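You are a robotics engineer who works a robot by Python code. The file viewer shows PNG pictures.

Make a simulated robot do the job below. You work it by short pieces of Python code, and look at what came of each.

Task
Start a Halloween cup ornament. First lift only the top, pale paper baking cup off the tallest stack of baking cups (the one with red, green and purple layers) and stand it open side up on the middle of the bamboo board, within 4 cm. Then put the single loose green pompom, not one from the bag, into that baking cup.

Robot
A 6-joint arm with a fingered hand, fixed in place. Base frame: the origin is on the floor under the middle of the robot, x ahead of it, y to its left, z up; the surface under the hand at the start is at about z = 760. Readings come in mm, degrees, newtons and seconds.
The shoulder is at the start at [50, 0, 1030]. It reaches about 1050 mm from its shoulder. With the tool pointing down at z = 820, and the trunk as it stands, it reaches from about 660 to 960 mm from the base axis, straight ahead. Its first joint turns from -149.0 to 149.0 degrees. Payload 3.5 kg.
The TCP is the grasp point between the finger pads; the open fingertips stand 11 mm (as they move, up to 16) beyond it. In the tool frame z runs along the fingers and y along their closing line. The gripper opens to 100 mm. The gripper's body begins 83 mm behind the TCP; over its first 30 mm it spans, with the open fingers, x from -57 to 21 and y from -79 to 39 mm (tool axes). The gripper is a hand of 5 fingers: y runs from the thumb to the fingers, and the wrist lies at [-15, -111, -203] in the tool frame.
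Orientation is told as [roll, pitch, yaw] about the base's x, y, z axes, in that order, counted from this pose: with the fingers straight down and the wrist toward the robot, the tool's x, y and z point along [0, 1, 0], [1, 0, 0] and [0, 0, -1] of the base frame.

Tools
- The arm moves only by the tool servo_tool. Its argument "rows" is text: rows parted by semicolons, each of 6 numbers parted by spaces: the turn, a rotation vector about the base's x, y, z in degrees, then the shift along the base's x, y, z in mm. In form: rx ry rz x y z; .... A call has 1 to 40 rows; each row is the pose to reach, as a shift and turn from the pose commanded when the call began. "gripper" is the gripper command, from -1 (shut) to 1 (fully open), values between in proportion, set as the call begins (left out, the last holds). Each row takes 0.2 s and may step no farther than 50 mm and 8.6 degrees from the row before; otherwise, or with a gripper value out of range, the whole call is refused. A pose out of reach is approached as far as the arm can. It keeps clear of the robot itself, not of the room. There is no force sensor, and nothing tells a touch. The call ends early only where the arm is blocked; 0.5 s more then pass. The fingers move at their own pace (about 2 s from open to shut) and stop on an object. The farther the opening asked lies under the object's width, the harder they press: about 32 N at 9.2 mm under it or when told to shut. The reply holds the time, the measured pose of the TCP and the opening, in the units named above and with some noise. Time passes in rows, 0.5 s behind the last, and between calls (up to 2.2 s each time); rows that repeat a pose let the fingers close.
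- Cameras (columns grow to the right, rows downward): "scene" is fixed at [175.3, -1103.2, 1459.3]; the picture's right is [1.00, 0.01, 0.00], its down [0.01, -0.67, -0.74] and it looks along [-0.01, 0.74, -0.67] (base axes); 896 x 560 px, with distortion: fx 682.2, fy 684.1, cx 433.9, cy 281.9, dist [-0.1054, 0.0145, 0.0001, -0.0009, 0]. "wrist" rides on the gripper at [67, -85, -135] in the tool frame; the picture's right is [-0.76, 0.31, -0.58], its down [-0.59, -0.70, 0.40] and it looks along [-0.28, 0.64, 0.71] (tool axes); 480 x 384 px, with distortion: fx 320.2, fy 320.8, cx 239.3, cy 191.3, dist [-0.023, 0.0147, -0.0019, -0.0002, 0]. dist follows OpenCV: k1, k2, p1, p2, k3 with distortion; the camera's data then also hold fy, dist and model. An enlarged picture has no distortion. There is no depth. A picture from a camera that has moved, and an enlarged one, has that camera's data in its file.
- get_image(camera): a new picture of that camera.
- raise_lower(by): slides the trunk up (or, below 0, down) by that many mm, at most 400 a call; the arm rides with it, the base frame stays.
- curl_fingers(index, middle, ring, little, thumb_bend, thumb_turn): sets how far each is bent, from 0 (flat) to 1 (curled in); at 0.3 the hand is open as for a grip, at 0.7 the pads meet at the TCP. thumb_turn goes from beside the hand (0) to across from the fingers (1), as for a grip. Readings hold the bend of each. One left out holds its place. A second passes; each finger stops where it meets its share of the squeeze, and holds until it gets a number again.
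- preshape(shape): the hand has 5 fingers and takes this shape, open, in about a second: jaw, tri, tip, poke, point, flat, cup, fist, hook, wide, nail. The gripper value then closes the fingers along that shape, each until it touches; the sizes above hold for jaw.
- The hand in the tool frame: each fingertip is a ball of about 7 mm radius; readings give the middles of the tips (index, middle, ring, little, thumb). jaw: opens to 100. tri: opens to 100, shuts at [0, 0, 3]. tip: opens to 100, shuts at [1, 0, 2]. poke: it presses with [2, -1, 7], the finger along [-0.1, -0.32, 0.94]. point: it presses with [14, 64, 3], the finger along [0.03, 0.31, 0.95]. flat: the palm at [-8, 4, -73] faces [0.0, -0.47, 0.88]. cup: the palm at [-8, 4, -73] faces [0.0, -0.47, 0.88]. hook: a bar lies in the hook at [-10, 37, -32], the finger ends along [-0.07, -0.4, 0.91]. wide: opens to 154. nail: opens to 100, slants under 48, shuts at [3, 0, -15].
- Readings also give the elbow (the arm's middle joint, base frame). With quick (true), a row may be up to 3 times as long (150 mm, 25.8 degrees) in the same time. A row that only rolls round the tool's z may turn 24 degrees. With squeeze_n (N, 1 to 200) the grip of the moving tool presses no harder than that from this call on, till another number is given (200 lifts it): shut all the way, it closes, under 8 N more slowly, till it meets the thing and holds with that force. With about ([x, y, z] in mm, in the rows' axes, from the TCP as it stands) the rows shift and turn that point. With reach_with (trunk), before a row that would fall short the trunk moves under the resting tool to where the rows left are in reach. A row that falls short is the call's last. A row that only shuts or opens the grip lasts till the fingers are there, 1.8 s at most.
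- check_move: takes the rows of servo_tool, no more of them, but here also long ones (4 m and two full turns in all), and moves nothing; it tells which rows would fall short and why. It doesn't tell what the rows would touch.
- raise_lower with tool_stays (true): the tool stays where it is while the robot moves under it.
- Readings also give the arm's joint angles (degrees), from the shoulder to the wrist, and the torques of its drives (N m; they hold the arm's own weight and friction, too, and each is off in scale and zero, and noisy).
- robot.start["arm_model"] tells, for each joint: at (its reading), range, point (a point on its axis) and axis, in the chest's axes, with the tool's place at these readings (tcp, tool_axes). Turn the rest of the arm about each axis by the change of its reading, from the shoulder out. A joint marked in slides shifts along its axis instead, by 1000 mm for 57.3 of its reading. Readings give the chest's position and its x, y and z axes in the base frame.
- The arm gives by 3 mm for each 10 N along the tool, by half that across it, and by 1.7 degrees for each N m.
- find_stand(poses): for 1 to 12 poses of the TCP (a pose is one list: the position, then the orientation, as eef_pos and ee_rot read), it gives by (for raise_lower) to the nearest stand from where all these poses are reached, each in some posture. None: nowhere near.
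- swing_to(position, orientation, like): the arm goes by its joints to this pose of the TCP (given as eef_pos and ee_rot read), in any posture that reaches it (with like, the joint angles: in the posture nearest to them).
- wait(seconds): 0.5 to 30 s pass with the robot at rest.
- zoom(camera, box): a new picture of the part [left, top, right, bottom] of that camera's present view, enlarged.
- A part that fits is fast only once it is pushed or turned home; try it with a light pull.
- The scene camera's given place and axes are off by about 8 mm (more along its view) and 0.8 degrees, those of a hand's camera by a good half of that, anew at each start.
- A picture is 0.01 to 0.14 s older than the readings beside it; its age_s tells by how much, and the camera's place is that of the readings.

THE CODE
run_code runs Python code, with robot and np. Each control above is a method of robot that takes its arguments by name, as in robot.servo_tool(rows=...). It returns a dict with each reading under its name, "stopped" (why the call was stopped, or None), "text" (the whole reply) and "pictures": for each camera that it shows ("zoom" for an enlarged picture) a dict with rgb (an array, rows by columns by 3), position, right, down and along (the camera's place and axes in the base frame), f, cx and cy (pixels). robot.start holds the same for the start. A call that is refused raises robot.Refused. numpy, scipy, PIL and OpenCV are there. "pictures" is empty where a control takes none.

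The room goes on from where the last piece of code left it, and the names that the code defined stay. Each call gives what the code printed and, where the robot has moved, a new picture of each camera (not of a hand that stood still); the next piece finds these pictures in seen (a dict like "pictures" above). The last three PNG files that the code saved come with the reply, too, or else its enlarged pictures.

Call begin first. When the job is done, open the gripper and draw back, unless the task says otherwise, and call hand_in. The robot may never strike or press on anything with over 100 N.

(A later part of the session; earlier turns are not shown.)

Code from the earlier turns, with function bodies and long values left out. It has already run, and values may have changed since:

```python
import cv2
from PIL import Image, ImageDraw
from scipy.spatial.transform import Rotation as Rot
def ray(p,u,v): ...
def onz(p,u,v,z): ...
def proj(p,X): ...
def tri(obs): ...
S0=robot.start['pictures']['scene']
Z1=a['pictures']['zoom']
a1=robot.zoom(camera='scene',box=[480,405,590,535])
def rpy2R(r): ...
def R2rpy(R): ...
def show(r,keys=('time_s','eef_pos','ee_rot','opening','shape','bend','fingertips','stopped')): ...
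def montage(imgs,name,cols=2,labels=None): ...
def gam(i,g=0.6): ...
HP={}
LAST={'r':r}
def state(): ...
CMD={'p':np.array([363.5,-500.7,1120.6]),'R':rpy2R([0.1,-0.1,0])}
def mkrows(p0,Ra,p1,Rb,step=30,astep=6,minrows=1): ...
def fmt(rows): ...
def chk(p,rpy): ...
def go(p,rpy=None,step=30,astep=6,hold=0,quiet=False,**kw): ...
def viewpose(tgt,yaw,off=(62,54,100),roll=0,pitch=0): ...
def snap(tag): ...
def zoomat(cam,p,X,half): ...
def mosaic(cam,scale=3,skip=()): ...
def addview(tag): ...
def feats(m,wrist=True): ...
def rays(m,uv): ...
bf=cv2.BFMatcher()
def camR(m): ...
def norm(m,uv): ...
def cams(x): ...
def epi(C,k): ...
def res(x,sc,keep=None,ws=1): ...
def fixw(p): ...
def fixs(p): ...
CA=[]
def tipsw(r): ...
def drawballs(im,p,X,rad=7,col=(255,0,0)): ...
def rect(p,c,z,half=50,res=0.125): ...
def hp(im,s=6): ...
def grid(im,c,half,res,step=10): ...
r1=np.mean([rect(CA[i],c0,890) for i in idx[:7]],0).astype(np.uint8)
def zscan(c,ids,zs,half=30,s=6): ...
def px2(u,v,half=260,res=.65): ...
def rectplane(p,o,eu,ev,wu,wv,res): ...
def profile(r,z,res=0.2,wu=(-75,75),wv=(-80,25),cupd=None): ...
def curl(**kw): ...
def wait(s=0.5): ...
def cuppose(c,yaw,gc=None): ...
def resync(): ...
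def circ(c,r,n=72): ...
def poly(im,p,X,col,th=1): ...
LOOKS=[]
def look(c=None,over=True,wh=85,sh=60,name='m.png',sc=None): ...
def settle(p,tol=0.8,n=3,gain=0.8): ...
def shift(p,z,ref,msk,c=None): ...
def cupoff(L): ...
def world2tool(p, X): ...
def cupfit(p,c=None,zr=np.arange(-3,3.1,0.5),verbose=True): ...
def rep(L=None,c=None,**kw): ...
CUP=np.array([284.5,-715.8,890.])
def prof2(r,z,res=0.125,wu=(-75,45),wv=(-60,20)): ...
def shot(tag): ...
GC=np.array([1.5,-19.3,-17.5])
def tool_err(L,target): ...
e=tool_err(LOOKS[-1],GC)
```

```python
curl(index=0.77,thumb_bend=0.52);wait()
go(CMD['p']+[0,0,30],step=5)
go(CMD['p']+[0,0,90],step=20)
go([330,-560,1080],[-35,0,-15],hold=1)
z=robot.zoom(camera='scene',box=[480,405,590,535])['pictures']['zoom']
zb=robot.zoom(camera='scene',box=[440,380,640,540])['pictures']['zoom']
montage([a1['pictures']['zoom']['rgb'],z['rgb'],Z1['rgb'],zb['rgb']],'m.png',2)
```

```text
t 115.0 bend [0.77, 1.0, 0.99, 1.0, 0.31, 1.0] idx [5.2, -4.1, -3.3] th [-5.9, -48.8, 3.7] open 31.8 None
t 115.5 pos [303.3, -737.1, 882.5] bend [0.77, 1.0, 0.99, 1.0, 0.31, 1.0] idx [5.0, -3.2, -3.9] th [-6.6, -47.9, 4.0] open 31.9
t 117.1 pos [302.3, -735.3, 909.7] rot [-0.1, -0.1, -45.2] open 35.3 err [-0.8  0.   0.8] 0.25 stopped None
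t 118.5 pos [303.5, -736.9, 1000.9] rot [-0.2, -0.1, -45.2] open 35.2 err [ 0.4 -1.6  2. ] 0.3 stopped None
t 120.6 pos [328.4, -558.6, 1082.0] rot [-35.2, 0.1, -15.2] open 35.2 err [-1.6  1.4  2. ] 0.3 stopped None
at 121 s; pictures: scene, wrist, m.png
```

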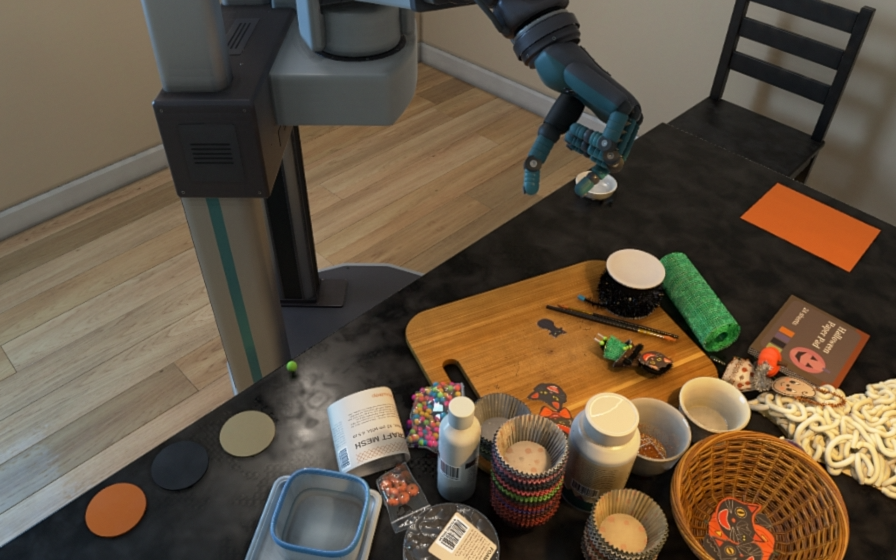

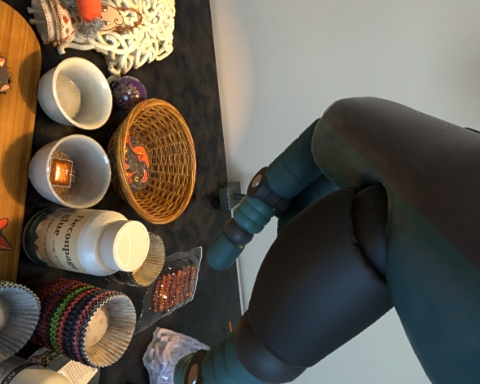

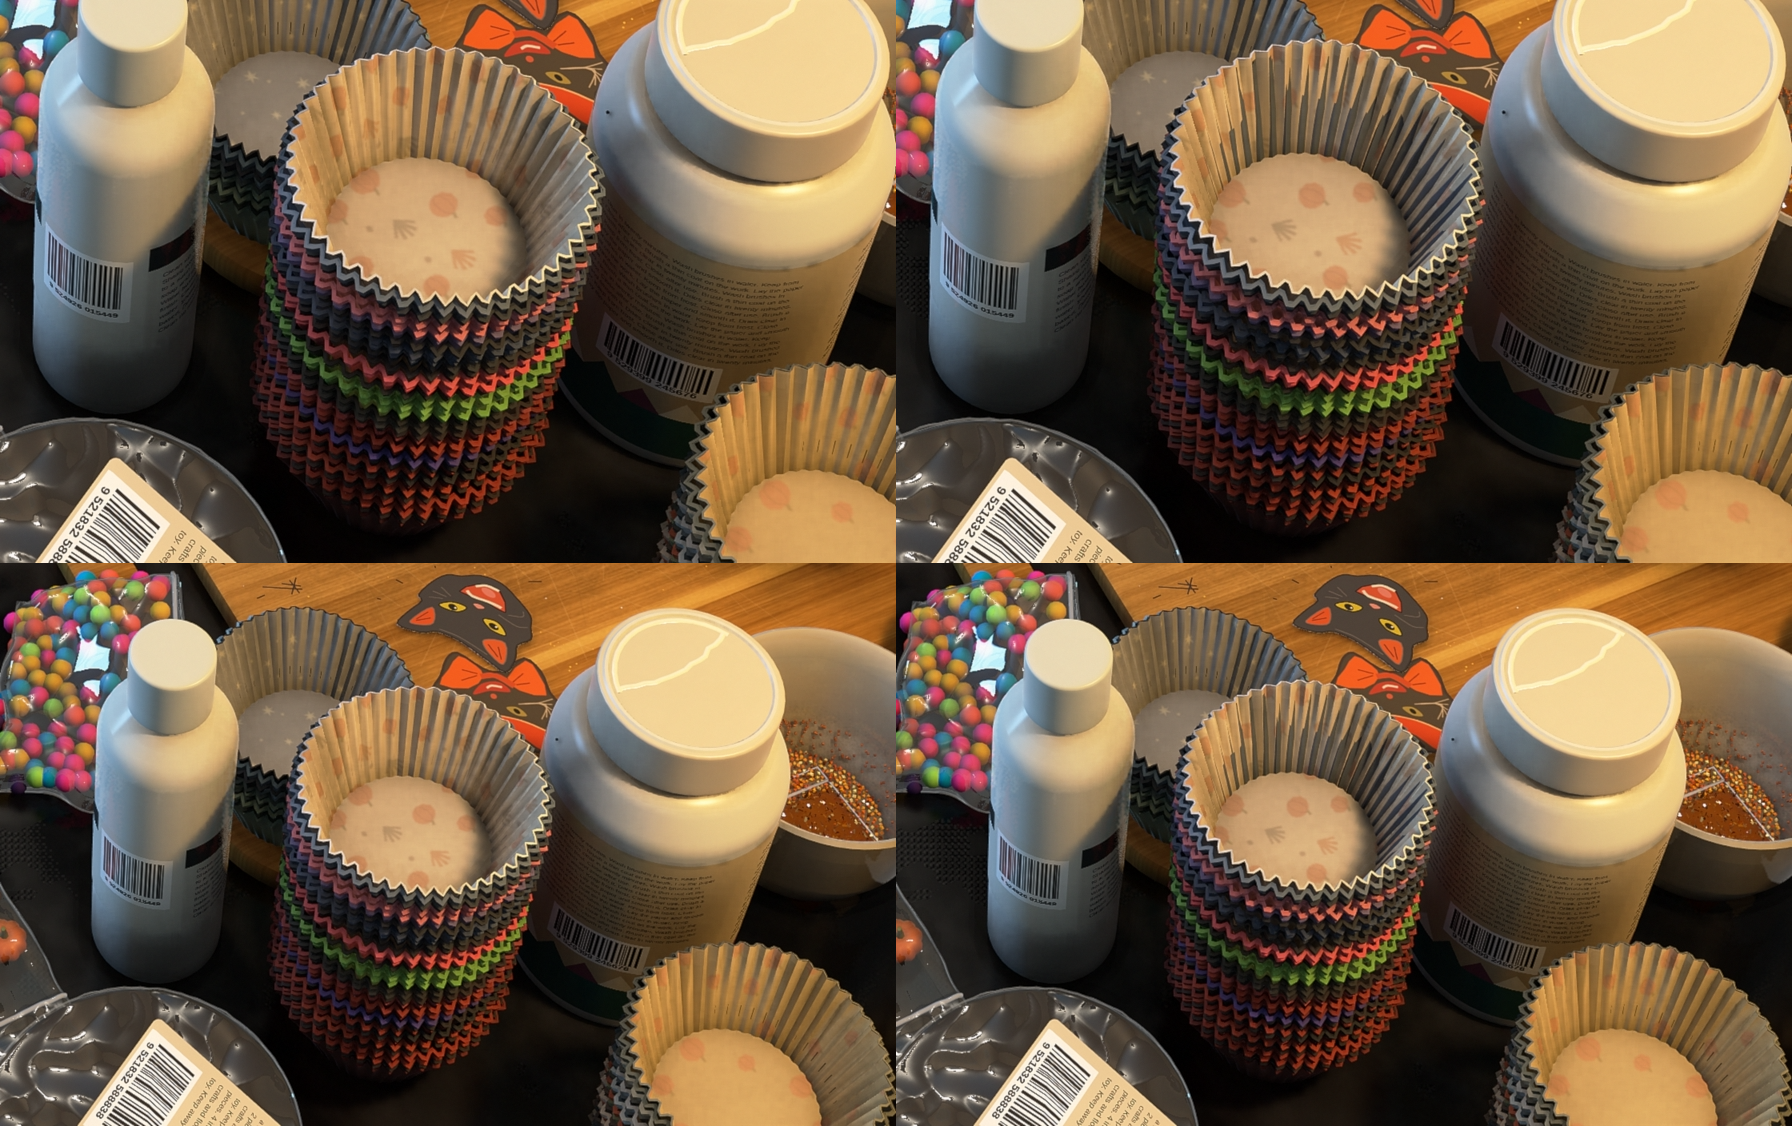

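```python
def match(A,B,mask=None):
    s=cv2.SIFT_create(contrastThreshold=0.01)
    ka,da=s.detectAndCompute(cv2.cvtColor(gam(A),cv2.COLOR_RGB2GRAY),mask);kb,db=s.detectAndCompute(cv2.cvtColor(gam(B),cv2.COLOR_RGB2GRAY),None)
    mm=bf.knnMatch(da,db,k=2)
    return np.array([ka[x.queryIdx].pt+kb[x.trainIdx].pt for x,y in mm if x.distance<0.75*y.distance])
A_=a1['pictures']['zoom']['rgb'];B_=z['rgb']
M=match(A_,B_);M=M[np.linalg.norm(M[:,2:]-M[:,:2],axis=1)<70]
im=cv2.resize(gam(A_),None,fx=2,fy=2)
for m_ in M: cv2.arrowedLine(im,(int(2*m_[0]),int(2*m_[1])),(int(2*m_[2]),int(2*m_[3])),(0,255,255),1,cv2.LINE_AA)
Image.fromarray(im[:,400:1400]).save('m1.png')
montage([cv2.resize(gam(i[:,220:640],0.5),None,fx=2.2,fy=2.2,interpolation=cv2.INTER_CUBIC) for i in (A_,B_)],'m2.png',2)
```

```text
at 121 s; pictures: m1.png, m2.png
```

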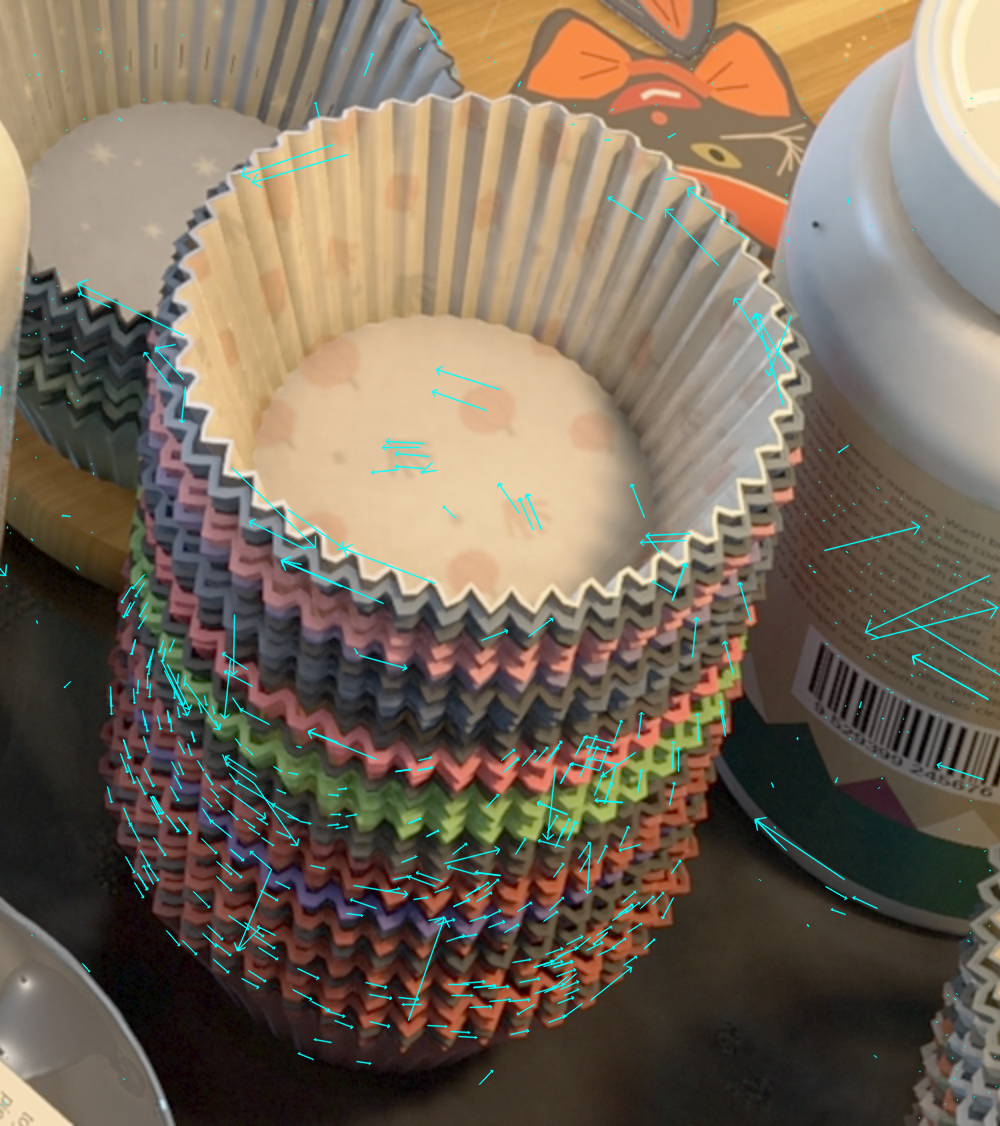

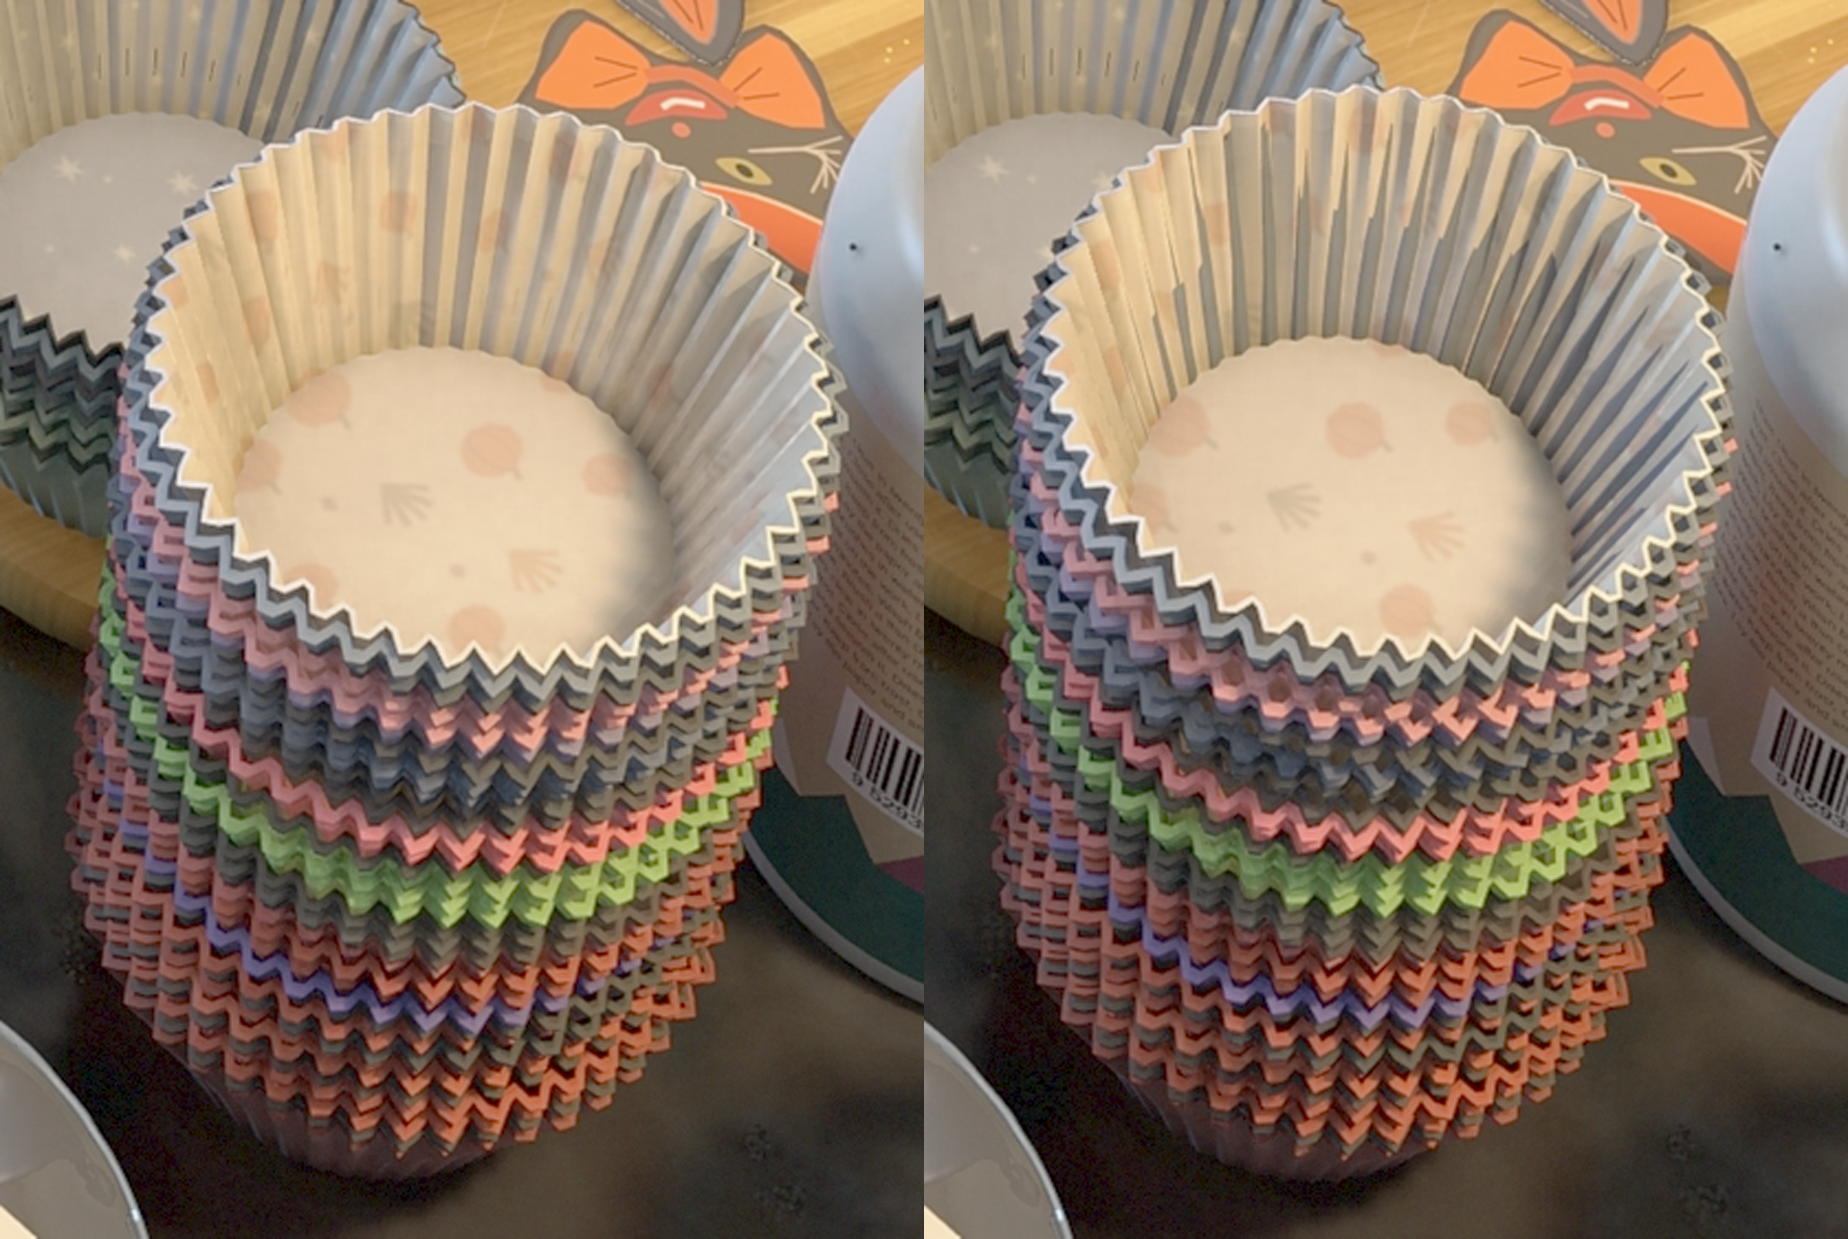

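```python
r=robot.preshape(shape='jaw');LAST['r']=r;wait(1.5)
print(LAST['r']['fingertips'])
ims=[];lab=[];FT={}
for b_ in (0.2,0.1,0.05,0.0):
    curl(index=b_,middle=b_,ring=b_,little=b_);shot(f'flat{b_}')
    T=np.array(LAST['r']['fingertips']);FT[b_]=T;print(b_,'sep',np.linalg.norm(T[0]-T[2]),T[0]-T[2])
ims=[]
for b_ in (0.2,0.1,0.05,0.0):
    r,z=HP[f'flat{b_}']
    if b_==0.0: z=zoomat('scene',fixs(S0),state()[0]+state()[1]@[0,30,-40],110)
    ims.append(prof2(r,z,res=0.25,wu=(-75,115),wv=(-110,20)))
montage(ims,'m.png',2)
```

```text
t 123.0 pos [328.5, -558.9, 1081.9] bend [0.3, 0.3, 0.3, 0.3, 0.28, 0.98] idx [7.1, 54.5, 0.2] th [-0.4, -58.1, 3.0] open 99.9
[[7.1, 54.5, 0.2], [-10.4, 57.0, 3.9], [-28.5, 56.9, 1.0], [-43.3, 54.5, -21.1], [-0.4, -58.1, 3.0]]
t 123.8 bend [0.2, 0.2, 0.19, 0.2, 0.07, 1.0] idx [8.0, 70.2, -6.9] th [-0.4, -58.1, 3.0] open 113.2 None
t 124.8 pos [328.5, -558.9, 1081.9] bend [0.2, 0.2, 0.19, 0.2, 0.07, 1.0] idx [8.0, 70.2, -6.9] th [-0.4, -58.1, 3.0] open 113.1
[[8.0, 70.2, -6.9], [-10.7, 73.7, -1.0], [-28.7, 71.1, -5.2], [-46.1, 60.9, -25.6], [-0.4, -58.1, 3.0]]
0.2 sep 36.75037414775529 [36.7 -0.9 -1.7]
t 125.7 bend [0.1, 0.1, 0.11, 0.09, 0.1, 1.0] idx [9.3, 80.7, -16.0] th [0.0, -58.9, 2.6] open 126.5 None
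t 126.7 pos [328.5, -558.9, 1081.9] bend [0.1, 0.1, 0.11, 0.09, 0.19, 1.0] idx [9.2, 82.2, -15.2] th [0.1, -57.6, 3.7] open 125.9
[[9.2, 82.2, -15.2], [-11.7, 89.0, -10.6], [-31.1, 83.5, -16.1], [-51.1, 66.8, -31.8], [0.1, -57.6, 3.7]]
0.1 sep 40.331005442463244 [40.3 -1.3  0.9]
t 127.6 bend [0.04, 0.05, 0.04, 0.04, 0.22, 1.0] idx [11.1, 86.4, -20.9] th [0.1, -57.6, 3.7] open 132.7 None
t 128.6 pos [328.5, -558.9, 1081.9] bend [0.04, 0.05, 0.04, 0.04, 0.24, 1.0] idx [11.1, 86.4, -20.9] th [0.1, -57.6, 3.7] open 132.7
[[11.1, 86.4, -20.9], [-11.2, 95.1, -16.5], [-31.6, 89.3, -20.7], [-51.9, 70.4, -35.0], [0.1, -57.6, 3.7]]
0.05 sep 42.798831759757185 [42.7 -2.9 -0.2]
t 129.5 bend [0.0, 0.01, 0.0, 0.0, 0.25, 1.0] idx [11.0, 92.4, -27.1] th [0.1, -57.6, 3.7] open 138.7 None
t 130.5 pos [328.6, -558.9, 1081.9] bend [0.0, 0.01, 0.0, 0.0, 0.25, 1.0] idx [12.2, 92.9, -27.0] th [0.1, -57.6, 3.7] open 138.7
[[12.2, 92.9, -27.0], [-9.7, 100.5, -22.2], [-31.4, 95.0, -26.1], [-53.2, 72.5, -37.8], [0.1, -57.6, 3.7]]
0.0 sep 43.659821346404975 [43.6 -2.1 -0.9]
at 131 s; pictures: scene, wrist, m.png
```

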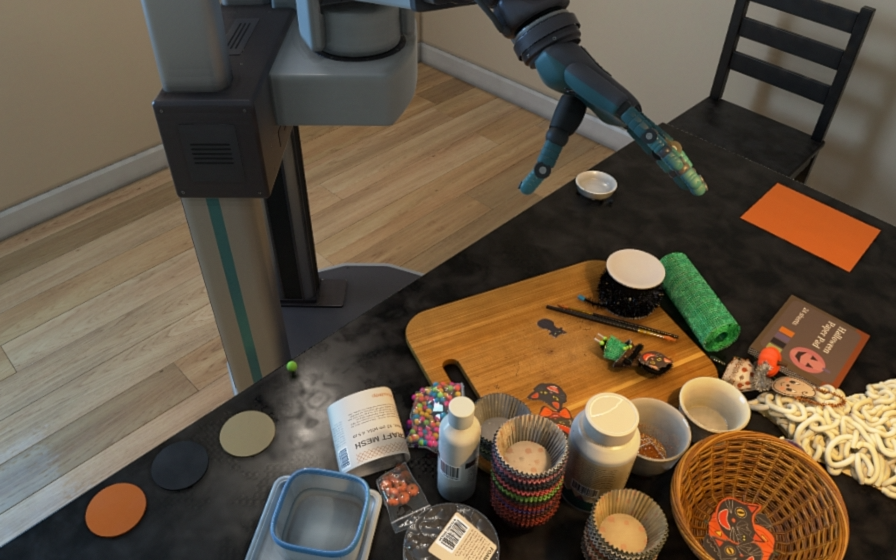

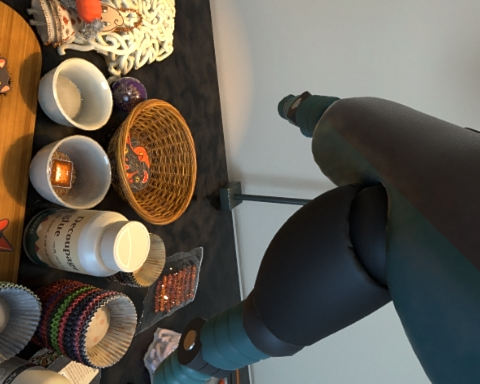

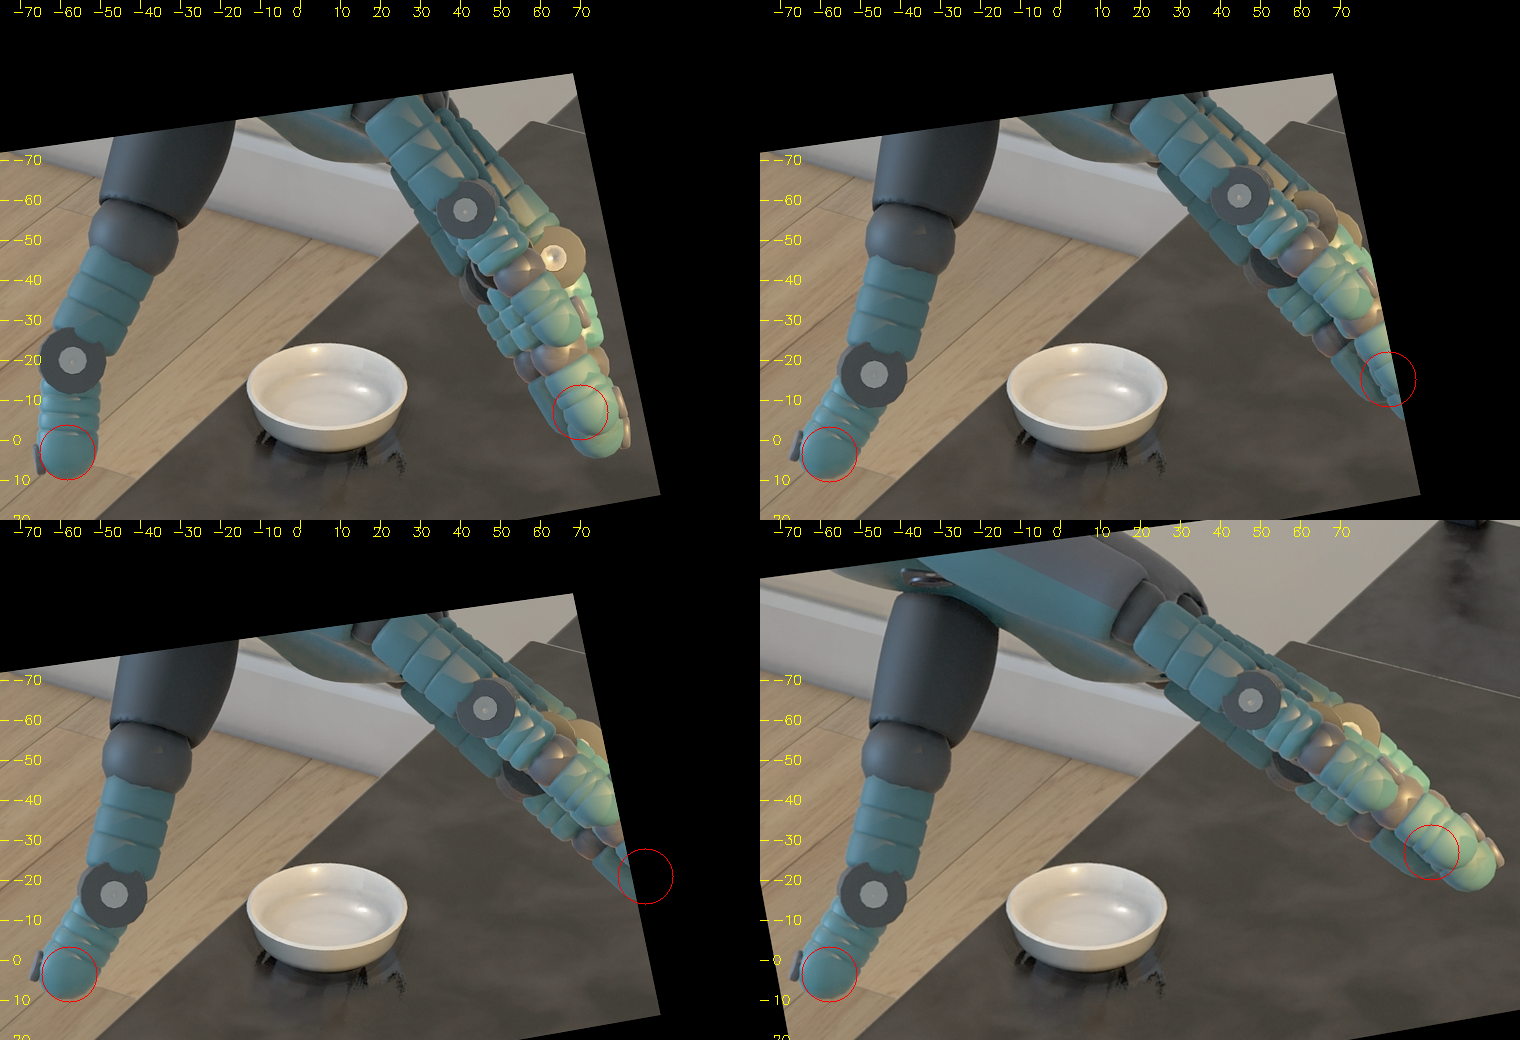

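```python
from scipy.ndimage import map_coordinates
from scipy.optimize import minimize
curl(middle=1,little=1);wait(2);wait(1);print(LAST['r']['fingertips'],LAST['r']['bend'])
# rim model from the first reference picture
g=cv2.cvtColor(r1,cv2.COLOR_RGB2GRAY).astype(float);g=g-cv2.GaussianBlur(g,(0,0),5)
th=np.linspace(0,2*np.pi,1440,endpoint=False);rs=np.arange(32.5,38,0.05)
U=400+(283.1-281)*8-.5+8*np.outer(np.cos(th),rs);V=400-(-714.2+718)*8-.5-8*np.outer(np.sin(th),rs)
pol=map_coordinates(g,[V,U],order=1);rad=rs[pol.argmax(1)]
Fq=np.fft.rfft(rad)/len(rad);k=np.argsort(-np.abs(Fq[1:]))[:5]+1;print(rad.mean(),k,2*np.abs(Fq[k]),np.angle(Fq[k]))
```

```text
t 131.8 bend [0.0, 0.44, 0.0, 0.51, 0.12, 1.0] idx [12.2, 92.9, -27.0] th [0.0, -57.1, 2.9] open 138.0 None
t 133.8 pos [328.5, -558.9, 1081.9] bend [0.0, 1.0, 0.0, 0.95, 0.29, 0.98] idx [12.2, 92.9, -27.0] th [-0.3, -58.7, 3.1] open 138.6
t 134.8 pos [328.5, -558.8, 1081.9] bend [0.0, 1.0, 0.0, 1.0, 0.29, 0.98] idx [12.2, 92.9, -27.0] th [-0.3, -58.7, 3.1] open 138.6
[[12.2, 92.9, -27.0], [-10.1, -19.7, -45.0], [-31.4, 95.0, -26.1], [-32.3, -19.6, -55.1], [-0.3, -58.7, 3.1]] [0.0, 1.0, 0.0, 1.0, 0.29, 0.98]
35.139374999999845 [46  2  5  1 43] [0.74 0.43 0.27 0.27 0.25] [ 0.03 -0.55  0.79  3.09 -1.71]
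at 135 s; pictures: scene, wrist
```

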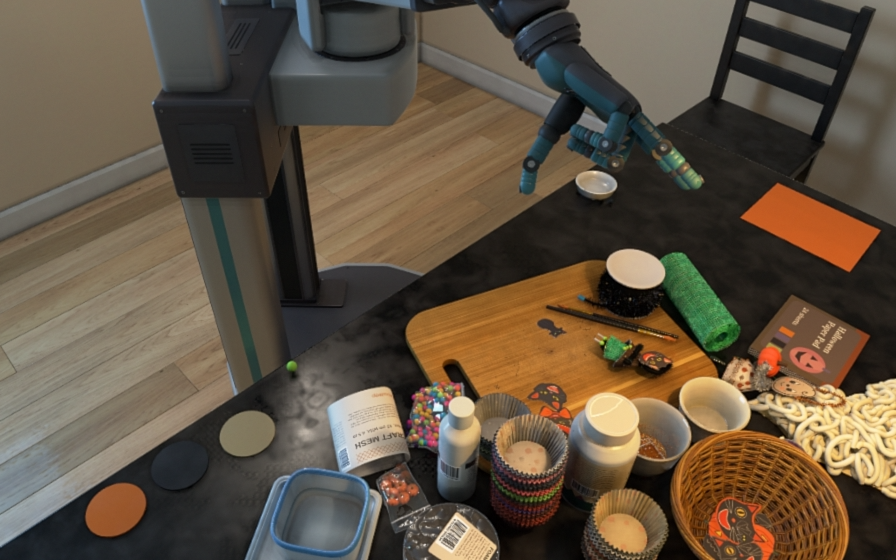

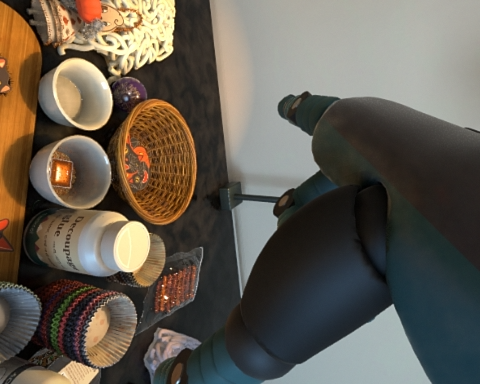

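```python
thm=np.linspace(0,2*np.pi,46*8,endpoint=False)
rm=35.2+sum(2*np.abs(Fq[k])*np.cos(k*thm+np.angle(Fq[k]))*0.8 for k in (2,3,4,5))+0.95*(2/np.pi)*np.arcsin(np.cos(46*thm+0.03))
RIM=np.c_[rm*np.cos(thm),rm*np.sin(thm),0*thm]
def rimpts(q): return RIM@(Rot.from_rotvec([q[3],q[4],0],degrees=True)*Rot.from_euler('z',q[5],degrees=True)).as_matrix().T+q[:3]
def pj(p,X):
    P=X-p['position'];d=P@p['along'];return p['f']*(P@p['right'])/d+p['cx'],p.get('fy',p['f'])*(P@p['down'])/d+p['cy']
def ridge(p,c,smm):
    sc=p['f']/((np.array(c)-p['position'])@p['along'])
    g=np.log(p['rgb'].astype(np.float32).mean(2)+12)
    r=cv2.GaussianBlur(g,(0,0),max(.6,smm*sc))-cv2.GaussianBlur(g,(0,0),max(1.6,(smm+0.7)*sc*1.3))
    w=np.clip(cv2.GaussianBlur(p['rgb'].astype(np.float32).mean(2),(0,0),max(.6,smm*sc))/140,0.2,1.2)
    return np.clip(r,-.1,.35)*w
def rimfit(ps,q0,span=(3,3,3,3,3,4),n=6000,seed=0,top=6):
    q0=np.array(q0,float);Rg=[[ridge(p,q0[:3],s) for p in ps] for s in (0.4,0.2)]
    def score(q,l):
        X=rimpts(q);s=0
        for p,r in zip(ps,Rg[l]):
            u,v=pj(p,X);s+=map_coordinates(r,[v,u],order=1,cval=0).mean()
        return s/len(ps)
    rng=np.random.default_rng(seed);Q=q0+rng.uniform(-1,1,(n,6))*span;Q[0]=q0
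    S=np.array([score(q,0) for q in Q]);out=[]
    for q in Q[np.argsort(-S)[:top]]:
        for l in (0,1):
            r=minimize(lambda q:-score(q,l),q,method='Nelder-Mead',options=dict(initial_simplex=np.vstack([q,q+np.diag([.5,.5,.5,.8,.8,.8])]),xatol=.02,fatol=1e-5,maxiter=600));q=r.x
        out.append((-r.fun,q))
    out.sort(key=lambda t:-t[0]);return out[0][1],round(float(out[0][0]),3)
print(rimfit([CA[5],CA[2],fixs(a1['pictures']['zoom'])],[283,-714,890,0,0,0],n=1500))
zs=zoomat('scene',fixs(S0),CUP-[0,0,10],60)
w=robot.get_image(camera='wrist')['pictures']['wrist'];zw=zoomat('wrist',fixw(w),CUP,55)
Q,s=rimfit([fixs(zs),fixw(zw)],[279,-712.5,890,0,-1,12]);print(Q,s)
ims=[]
for p in (fixs(zs),fixw(zw)):
    im=p['rgb'].copy();poly(im,p,rimpts(Q),(0,255,255));ims.append(im)
montage(ims,'m.png')
GF=np.array([-9.6,93.95,-26.55])
def fpose(c,yaw,pitch=40,gf=None):
    R=rpy2R([0,pitch,yaw]);return np.array(c)-R@(GF if gf is None else gf),[0,pitch,yaw]
for yaw in (-40,-65,-90):
    print(yaw,chk(*fpose([280,-712,930],yaw)),chk(*fpose([348,-492,789],yaw)).split('\n')[0])
```

```text
(array([ 282.94, -714.25,  889.93,    0.28,    0.18,   -0.09]), 0.275)
[ 278.61 -712.51  887.68    1.23   -0.26   10.55] 0.213
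-40 every row is in reach
fingertips at the last pose, as now bent (base frame): [[293.0, -696.0, 933.0], [222.0, -665.0, 1019.0], [265.0, -730.0, 931.0], [213.0, -686.0, 1026.0], [182.0, -619.0, 1007.0]] every row is in reach
-65 every row is in reach
fingertips at the last pose, as now bent (base frame): [[299.0, -703.0, 933.0], [248.0, -645.0, 1019.0], [259.0, -722.0, 931.0], [231.0, -661.0, 1026.0], [231.0, -586.0, 1007.0]] every row is in reach
-90 every row is in reach
fingertips at the last pose, as now bent (base frame): [[301.0, -712.0, 933.0], [279.0, -638.0, 1019.0], [257.0, -713.0, 931.0], [257.0, -645.0, 1026.0], [289.0, -578.0, 1007.0]] every row is in reach
at 135 s; pictures: scene, wrist, m.png
```

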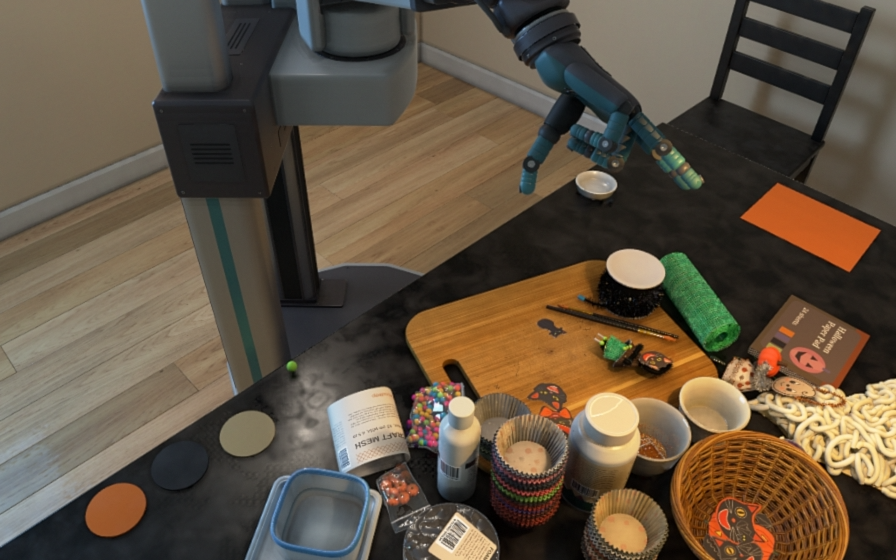

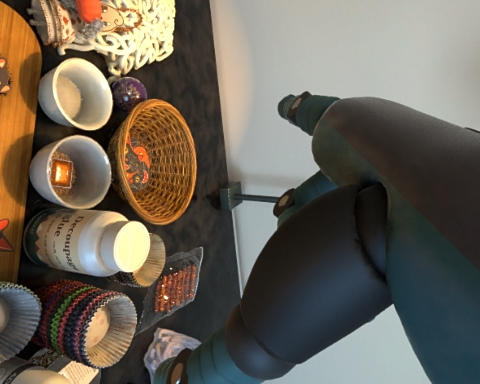

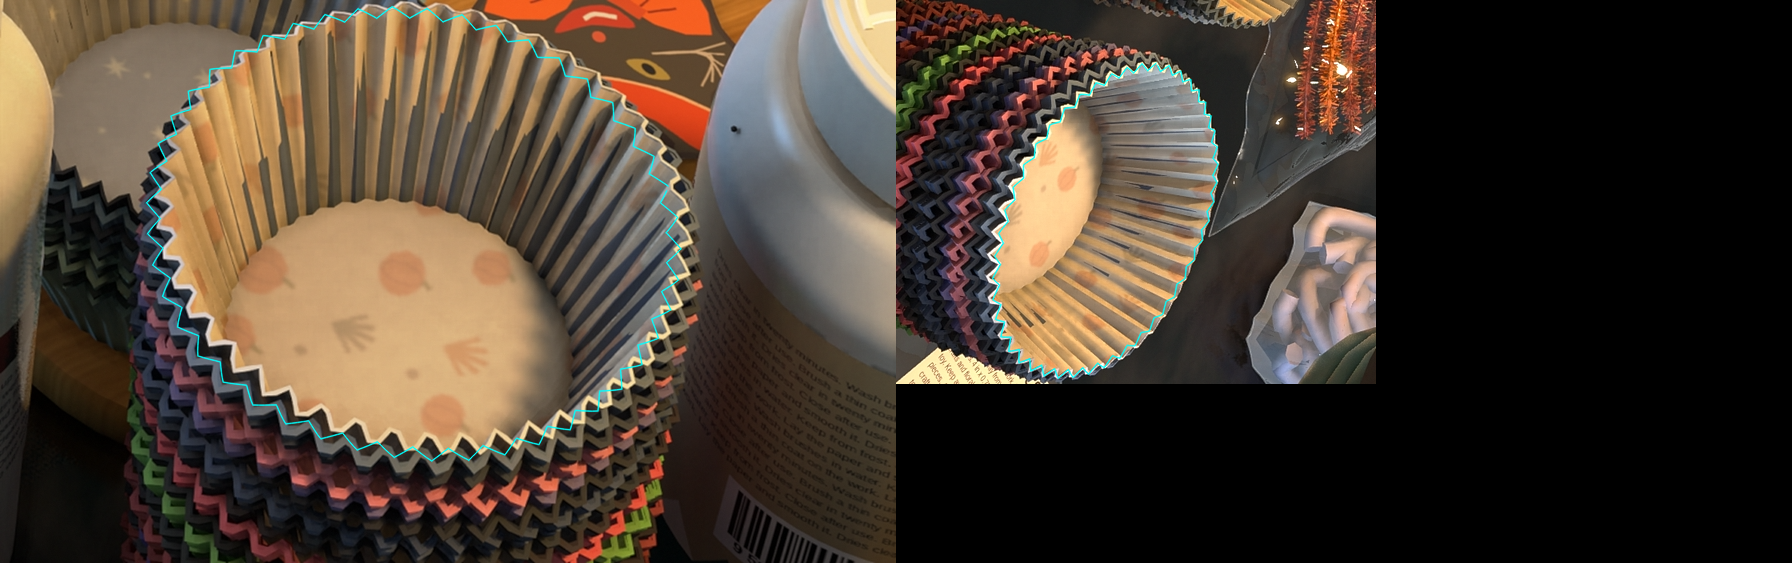

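```python
Qs,s=rimfit([fixs(zs)],[279,-712.5,890,0,-1,11],span=(2,2,.3,2,2,4),n=3000);print(Qs,s)
CUP=np.array([279.,-712.3,890.])
YAW=-85
p,o=fpose(CUP+[0,0,130],YAW);print(p,chk(p,o));go(p,o)
p,o=fpose(CUP+[0,0,25],YAW);go(p,o,step=15,hold=2);wait()
print(tipsw(LAST['r'])[[0,2]],LAST['r']['joint angles'])
def look2(c=None,wh=70,sh=62,name='m.png',balls=(0,2),q=None):
    c=CUP if c is None else np.array(c,float)
    w=robot.get_image(camera='wrist')['pictures']['wrist']
    zw=zoomat('wrist',fixw(w),c-[0,0,3],wh);zs=zoomat('scene',fixs(S0),c-[0,0,2],sh)
    LOOKS.append((LAST['r'],zw,zs));k=2
    zw2=dict(fixw(zw));zw2['rgb']=cv2.resize(zw['rgb'],None,fx=k,fy=k,interpolation=cv2.INTER_CUBIC);zw2['f']*=k;zw2['cx']=zw2['cx']*k+.5;zw2['cy']=zw2['cy']*k+.5
    ims=[]
    for p in (zw2,fixs(zs)):
        im=gam(p['rgb'],0.8).copy()
        if balls: drawballs(im,p,tipsw(LAST['r'])[list(balls)],col=(255,255,0))
        if q is not None: poly(im,p,rimpts(q),(0,255,255))
        ims.append(im)
    montage(ims,name,2)
look2()
```

```text
[ 281.4  -706.74  881.22    0.46    0.35   11.05] 0.255
[ 280.8  -622.77 1060.05] every row is in reach
fingertips at the last pose, as now bent (base frame): [[300.0, -710.0, 1023.0], [272.0, -638.0, 1109.0], [256.0, -715.0, 1021.0], [251.0, -647.0, 1116.0], [276.0, -578.0, 1097.0]]
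t 138.4 pos [280.6, -624.3, 1063.4] rot [-0.1, 40.2, -84.9] open 138.6 err [-0.2 -1.5  3.3] 0.27 stopped None
t 140.3 pos [280.5, -623.3, 957.4] rot [-0.1, 40.2, -84.8] open 138.6 err [-0.3 -0.5  2.3] 0.34 stopped None
t 140.8 pos [280.6, -623.3, 957.6] bend [0.0, 1.0, 0.0, 1.0, 0.29, 0.98] idx [12.2, 92.9, -27.0] th [-0.3, -58.7, 3.1] open 138.6
[[ 300.81 -710.2   918.24]
 [ 257.48 -715.22  916.26]] [71.6, 94.6, 0.0, 13.1, 0.6, -97.7, 13.2]
at 141 s; pictures: scene, wrist, m.png
```

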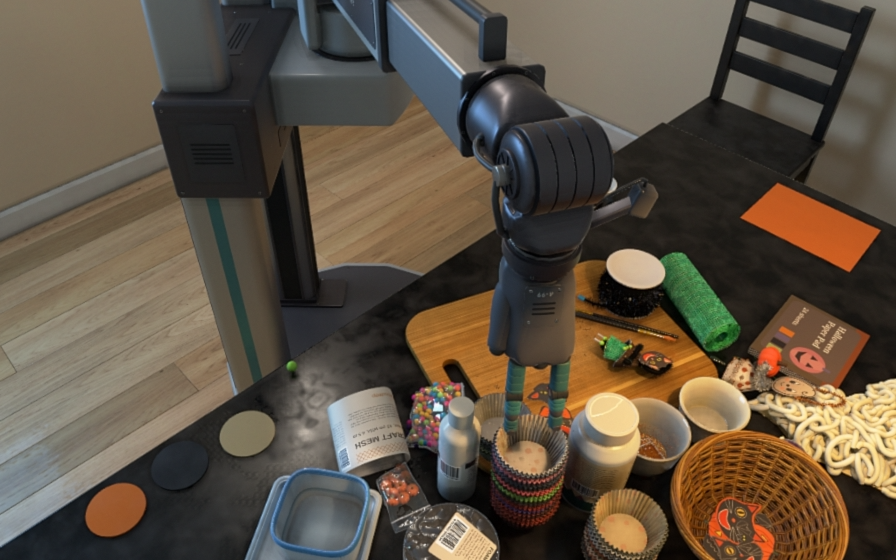

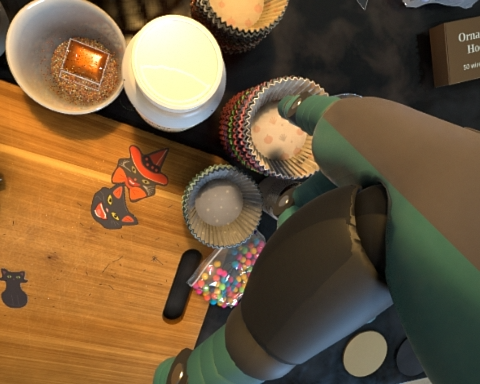

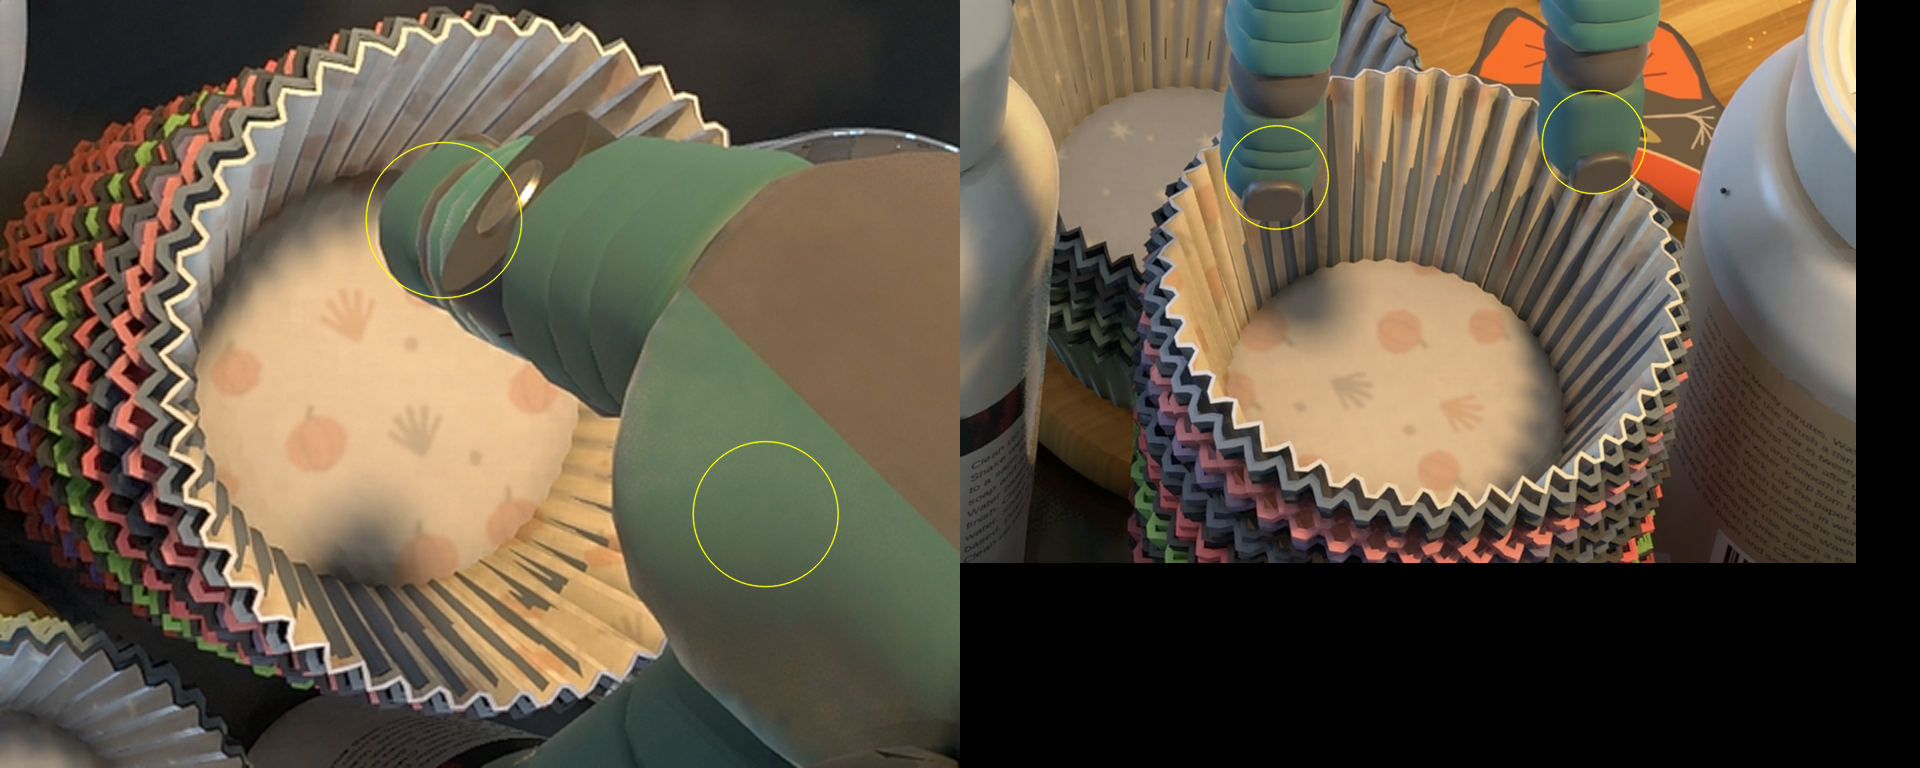

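```python
def fitlast(q0,span=(2,2,2,2,2,2),n=2500,both=True):
    L=LOOKS[-1];pw=fixw(L[1]);ps=fixs(L[2])
    qw,sw=rimfit([pw],q0,span,n,top=4)
    qj,sj=rimfit([pw,ps],qw,(1,1,1,1,1,1),500,top=3)
    T=np.array(LAST['r']['fingertips']);mid=(T[0]+T[2])/2
    print('wrist',qw,sw,'joint',qj,sj,'\n rim centre - finger middle (base axes)',CMD['R']@(world2tool(pw,qw[:3])-mid),'sep',round(np.linalg.norm(T[0]-T[2]),1))
    return qw,qj
qw,qj=fitlast([279.2,-712.3,889.5,0.5,0,11])
```

```text
wrist [ 279.2  -714.27  889.16   -1.46    1.02   10.68] 0.247 joint [ 279.48 -713.7   890.75   -1.21    0.9    10.61] 0.199 
 rim centre - finger middle (base axes) [ -0.12  -1.13 -29.23] sep 43.7
at 141 s; pictures: none, as the robot has not moved
```

```python
CUP=np.array([279.3,-713.6,890.])
go(CMD['p']+[0,-0.6,-38],step=5,hold=2);wait()
print(tipsw(LAST['r'])[[0,2]])
look2(balls=None);qw,qj=fitlast(qw)
```

```text
t 142.9 pos [280.6, -624.2, 918.0] rot [-0.1, 40.2, -84.8] open 138.6 err [-0.2 -0.8  0.9] 0.34 stopped None
t 143.4 pos [280.7, -624.2, 918.1] bend [0.0, 1.0, 0.0, 1.0, 0.29, 0.98] idx [12.2, 92.9, -27.0] th [-0.3, -58.7, 3.1] open 138.6
[[ 300.91 -711.1   878.74]
 [ 257.58 -716.12  876.76]]
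wrist [ 278.03 -714.15  885.4    -1.37   -0.68    9.55] 0.173 joint [ 278.97 -712.74  889.19    0.59    0.62    9.43] 0.149 
 rim centre - finger middle (base axes) [-0.56 -1.57  8.88] sep 43.7
at 143 s; pictures: scene, wrist, m.png
```

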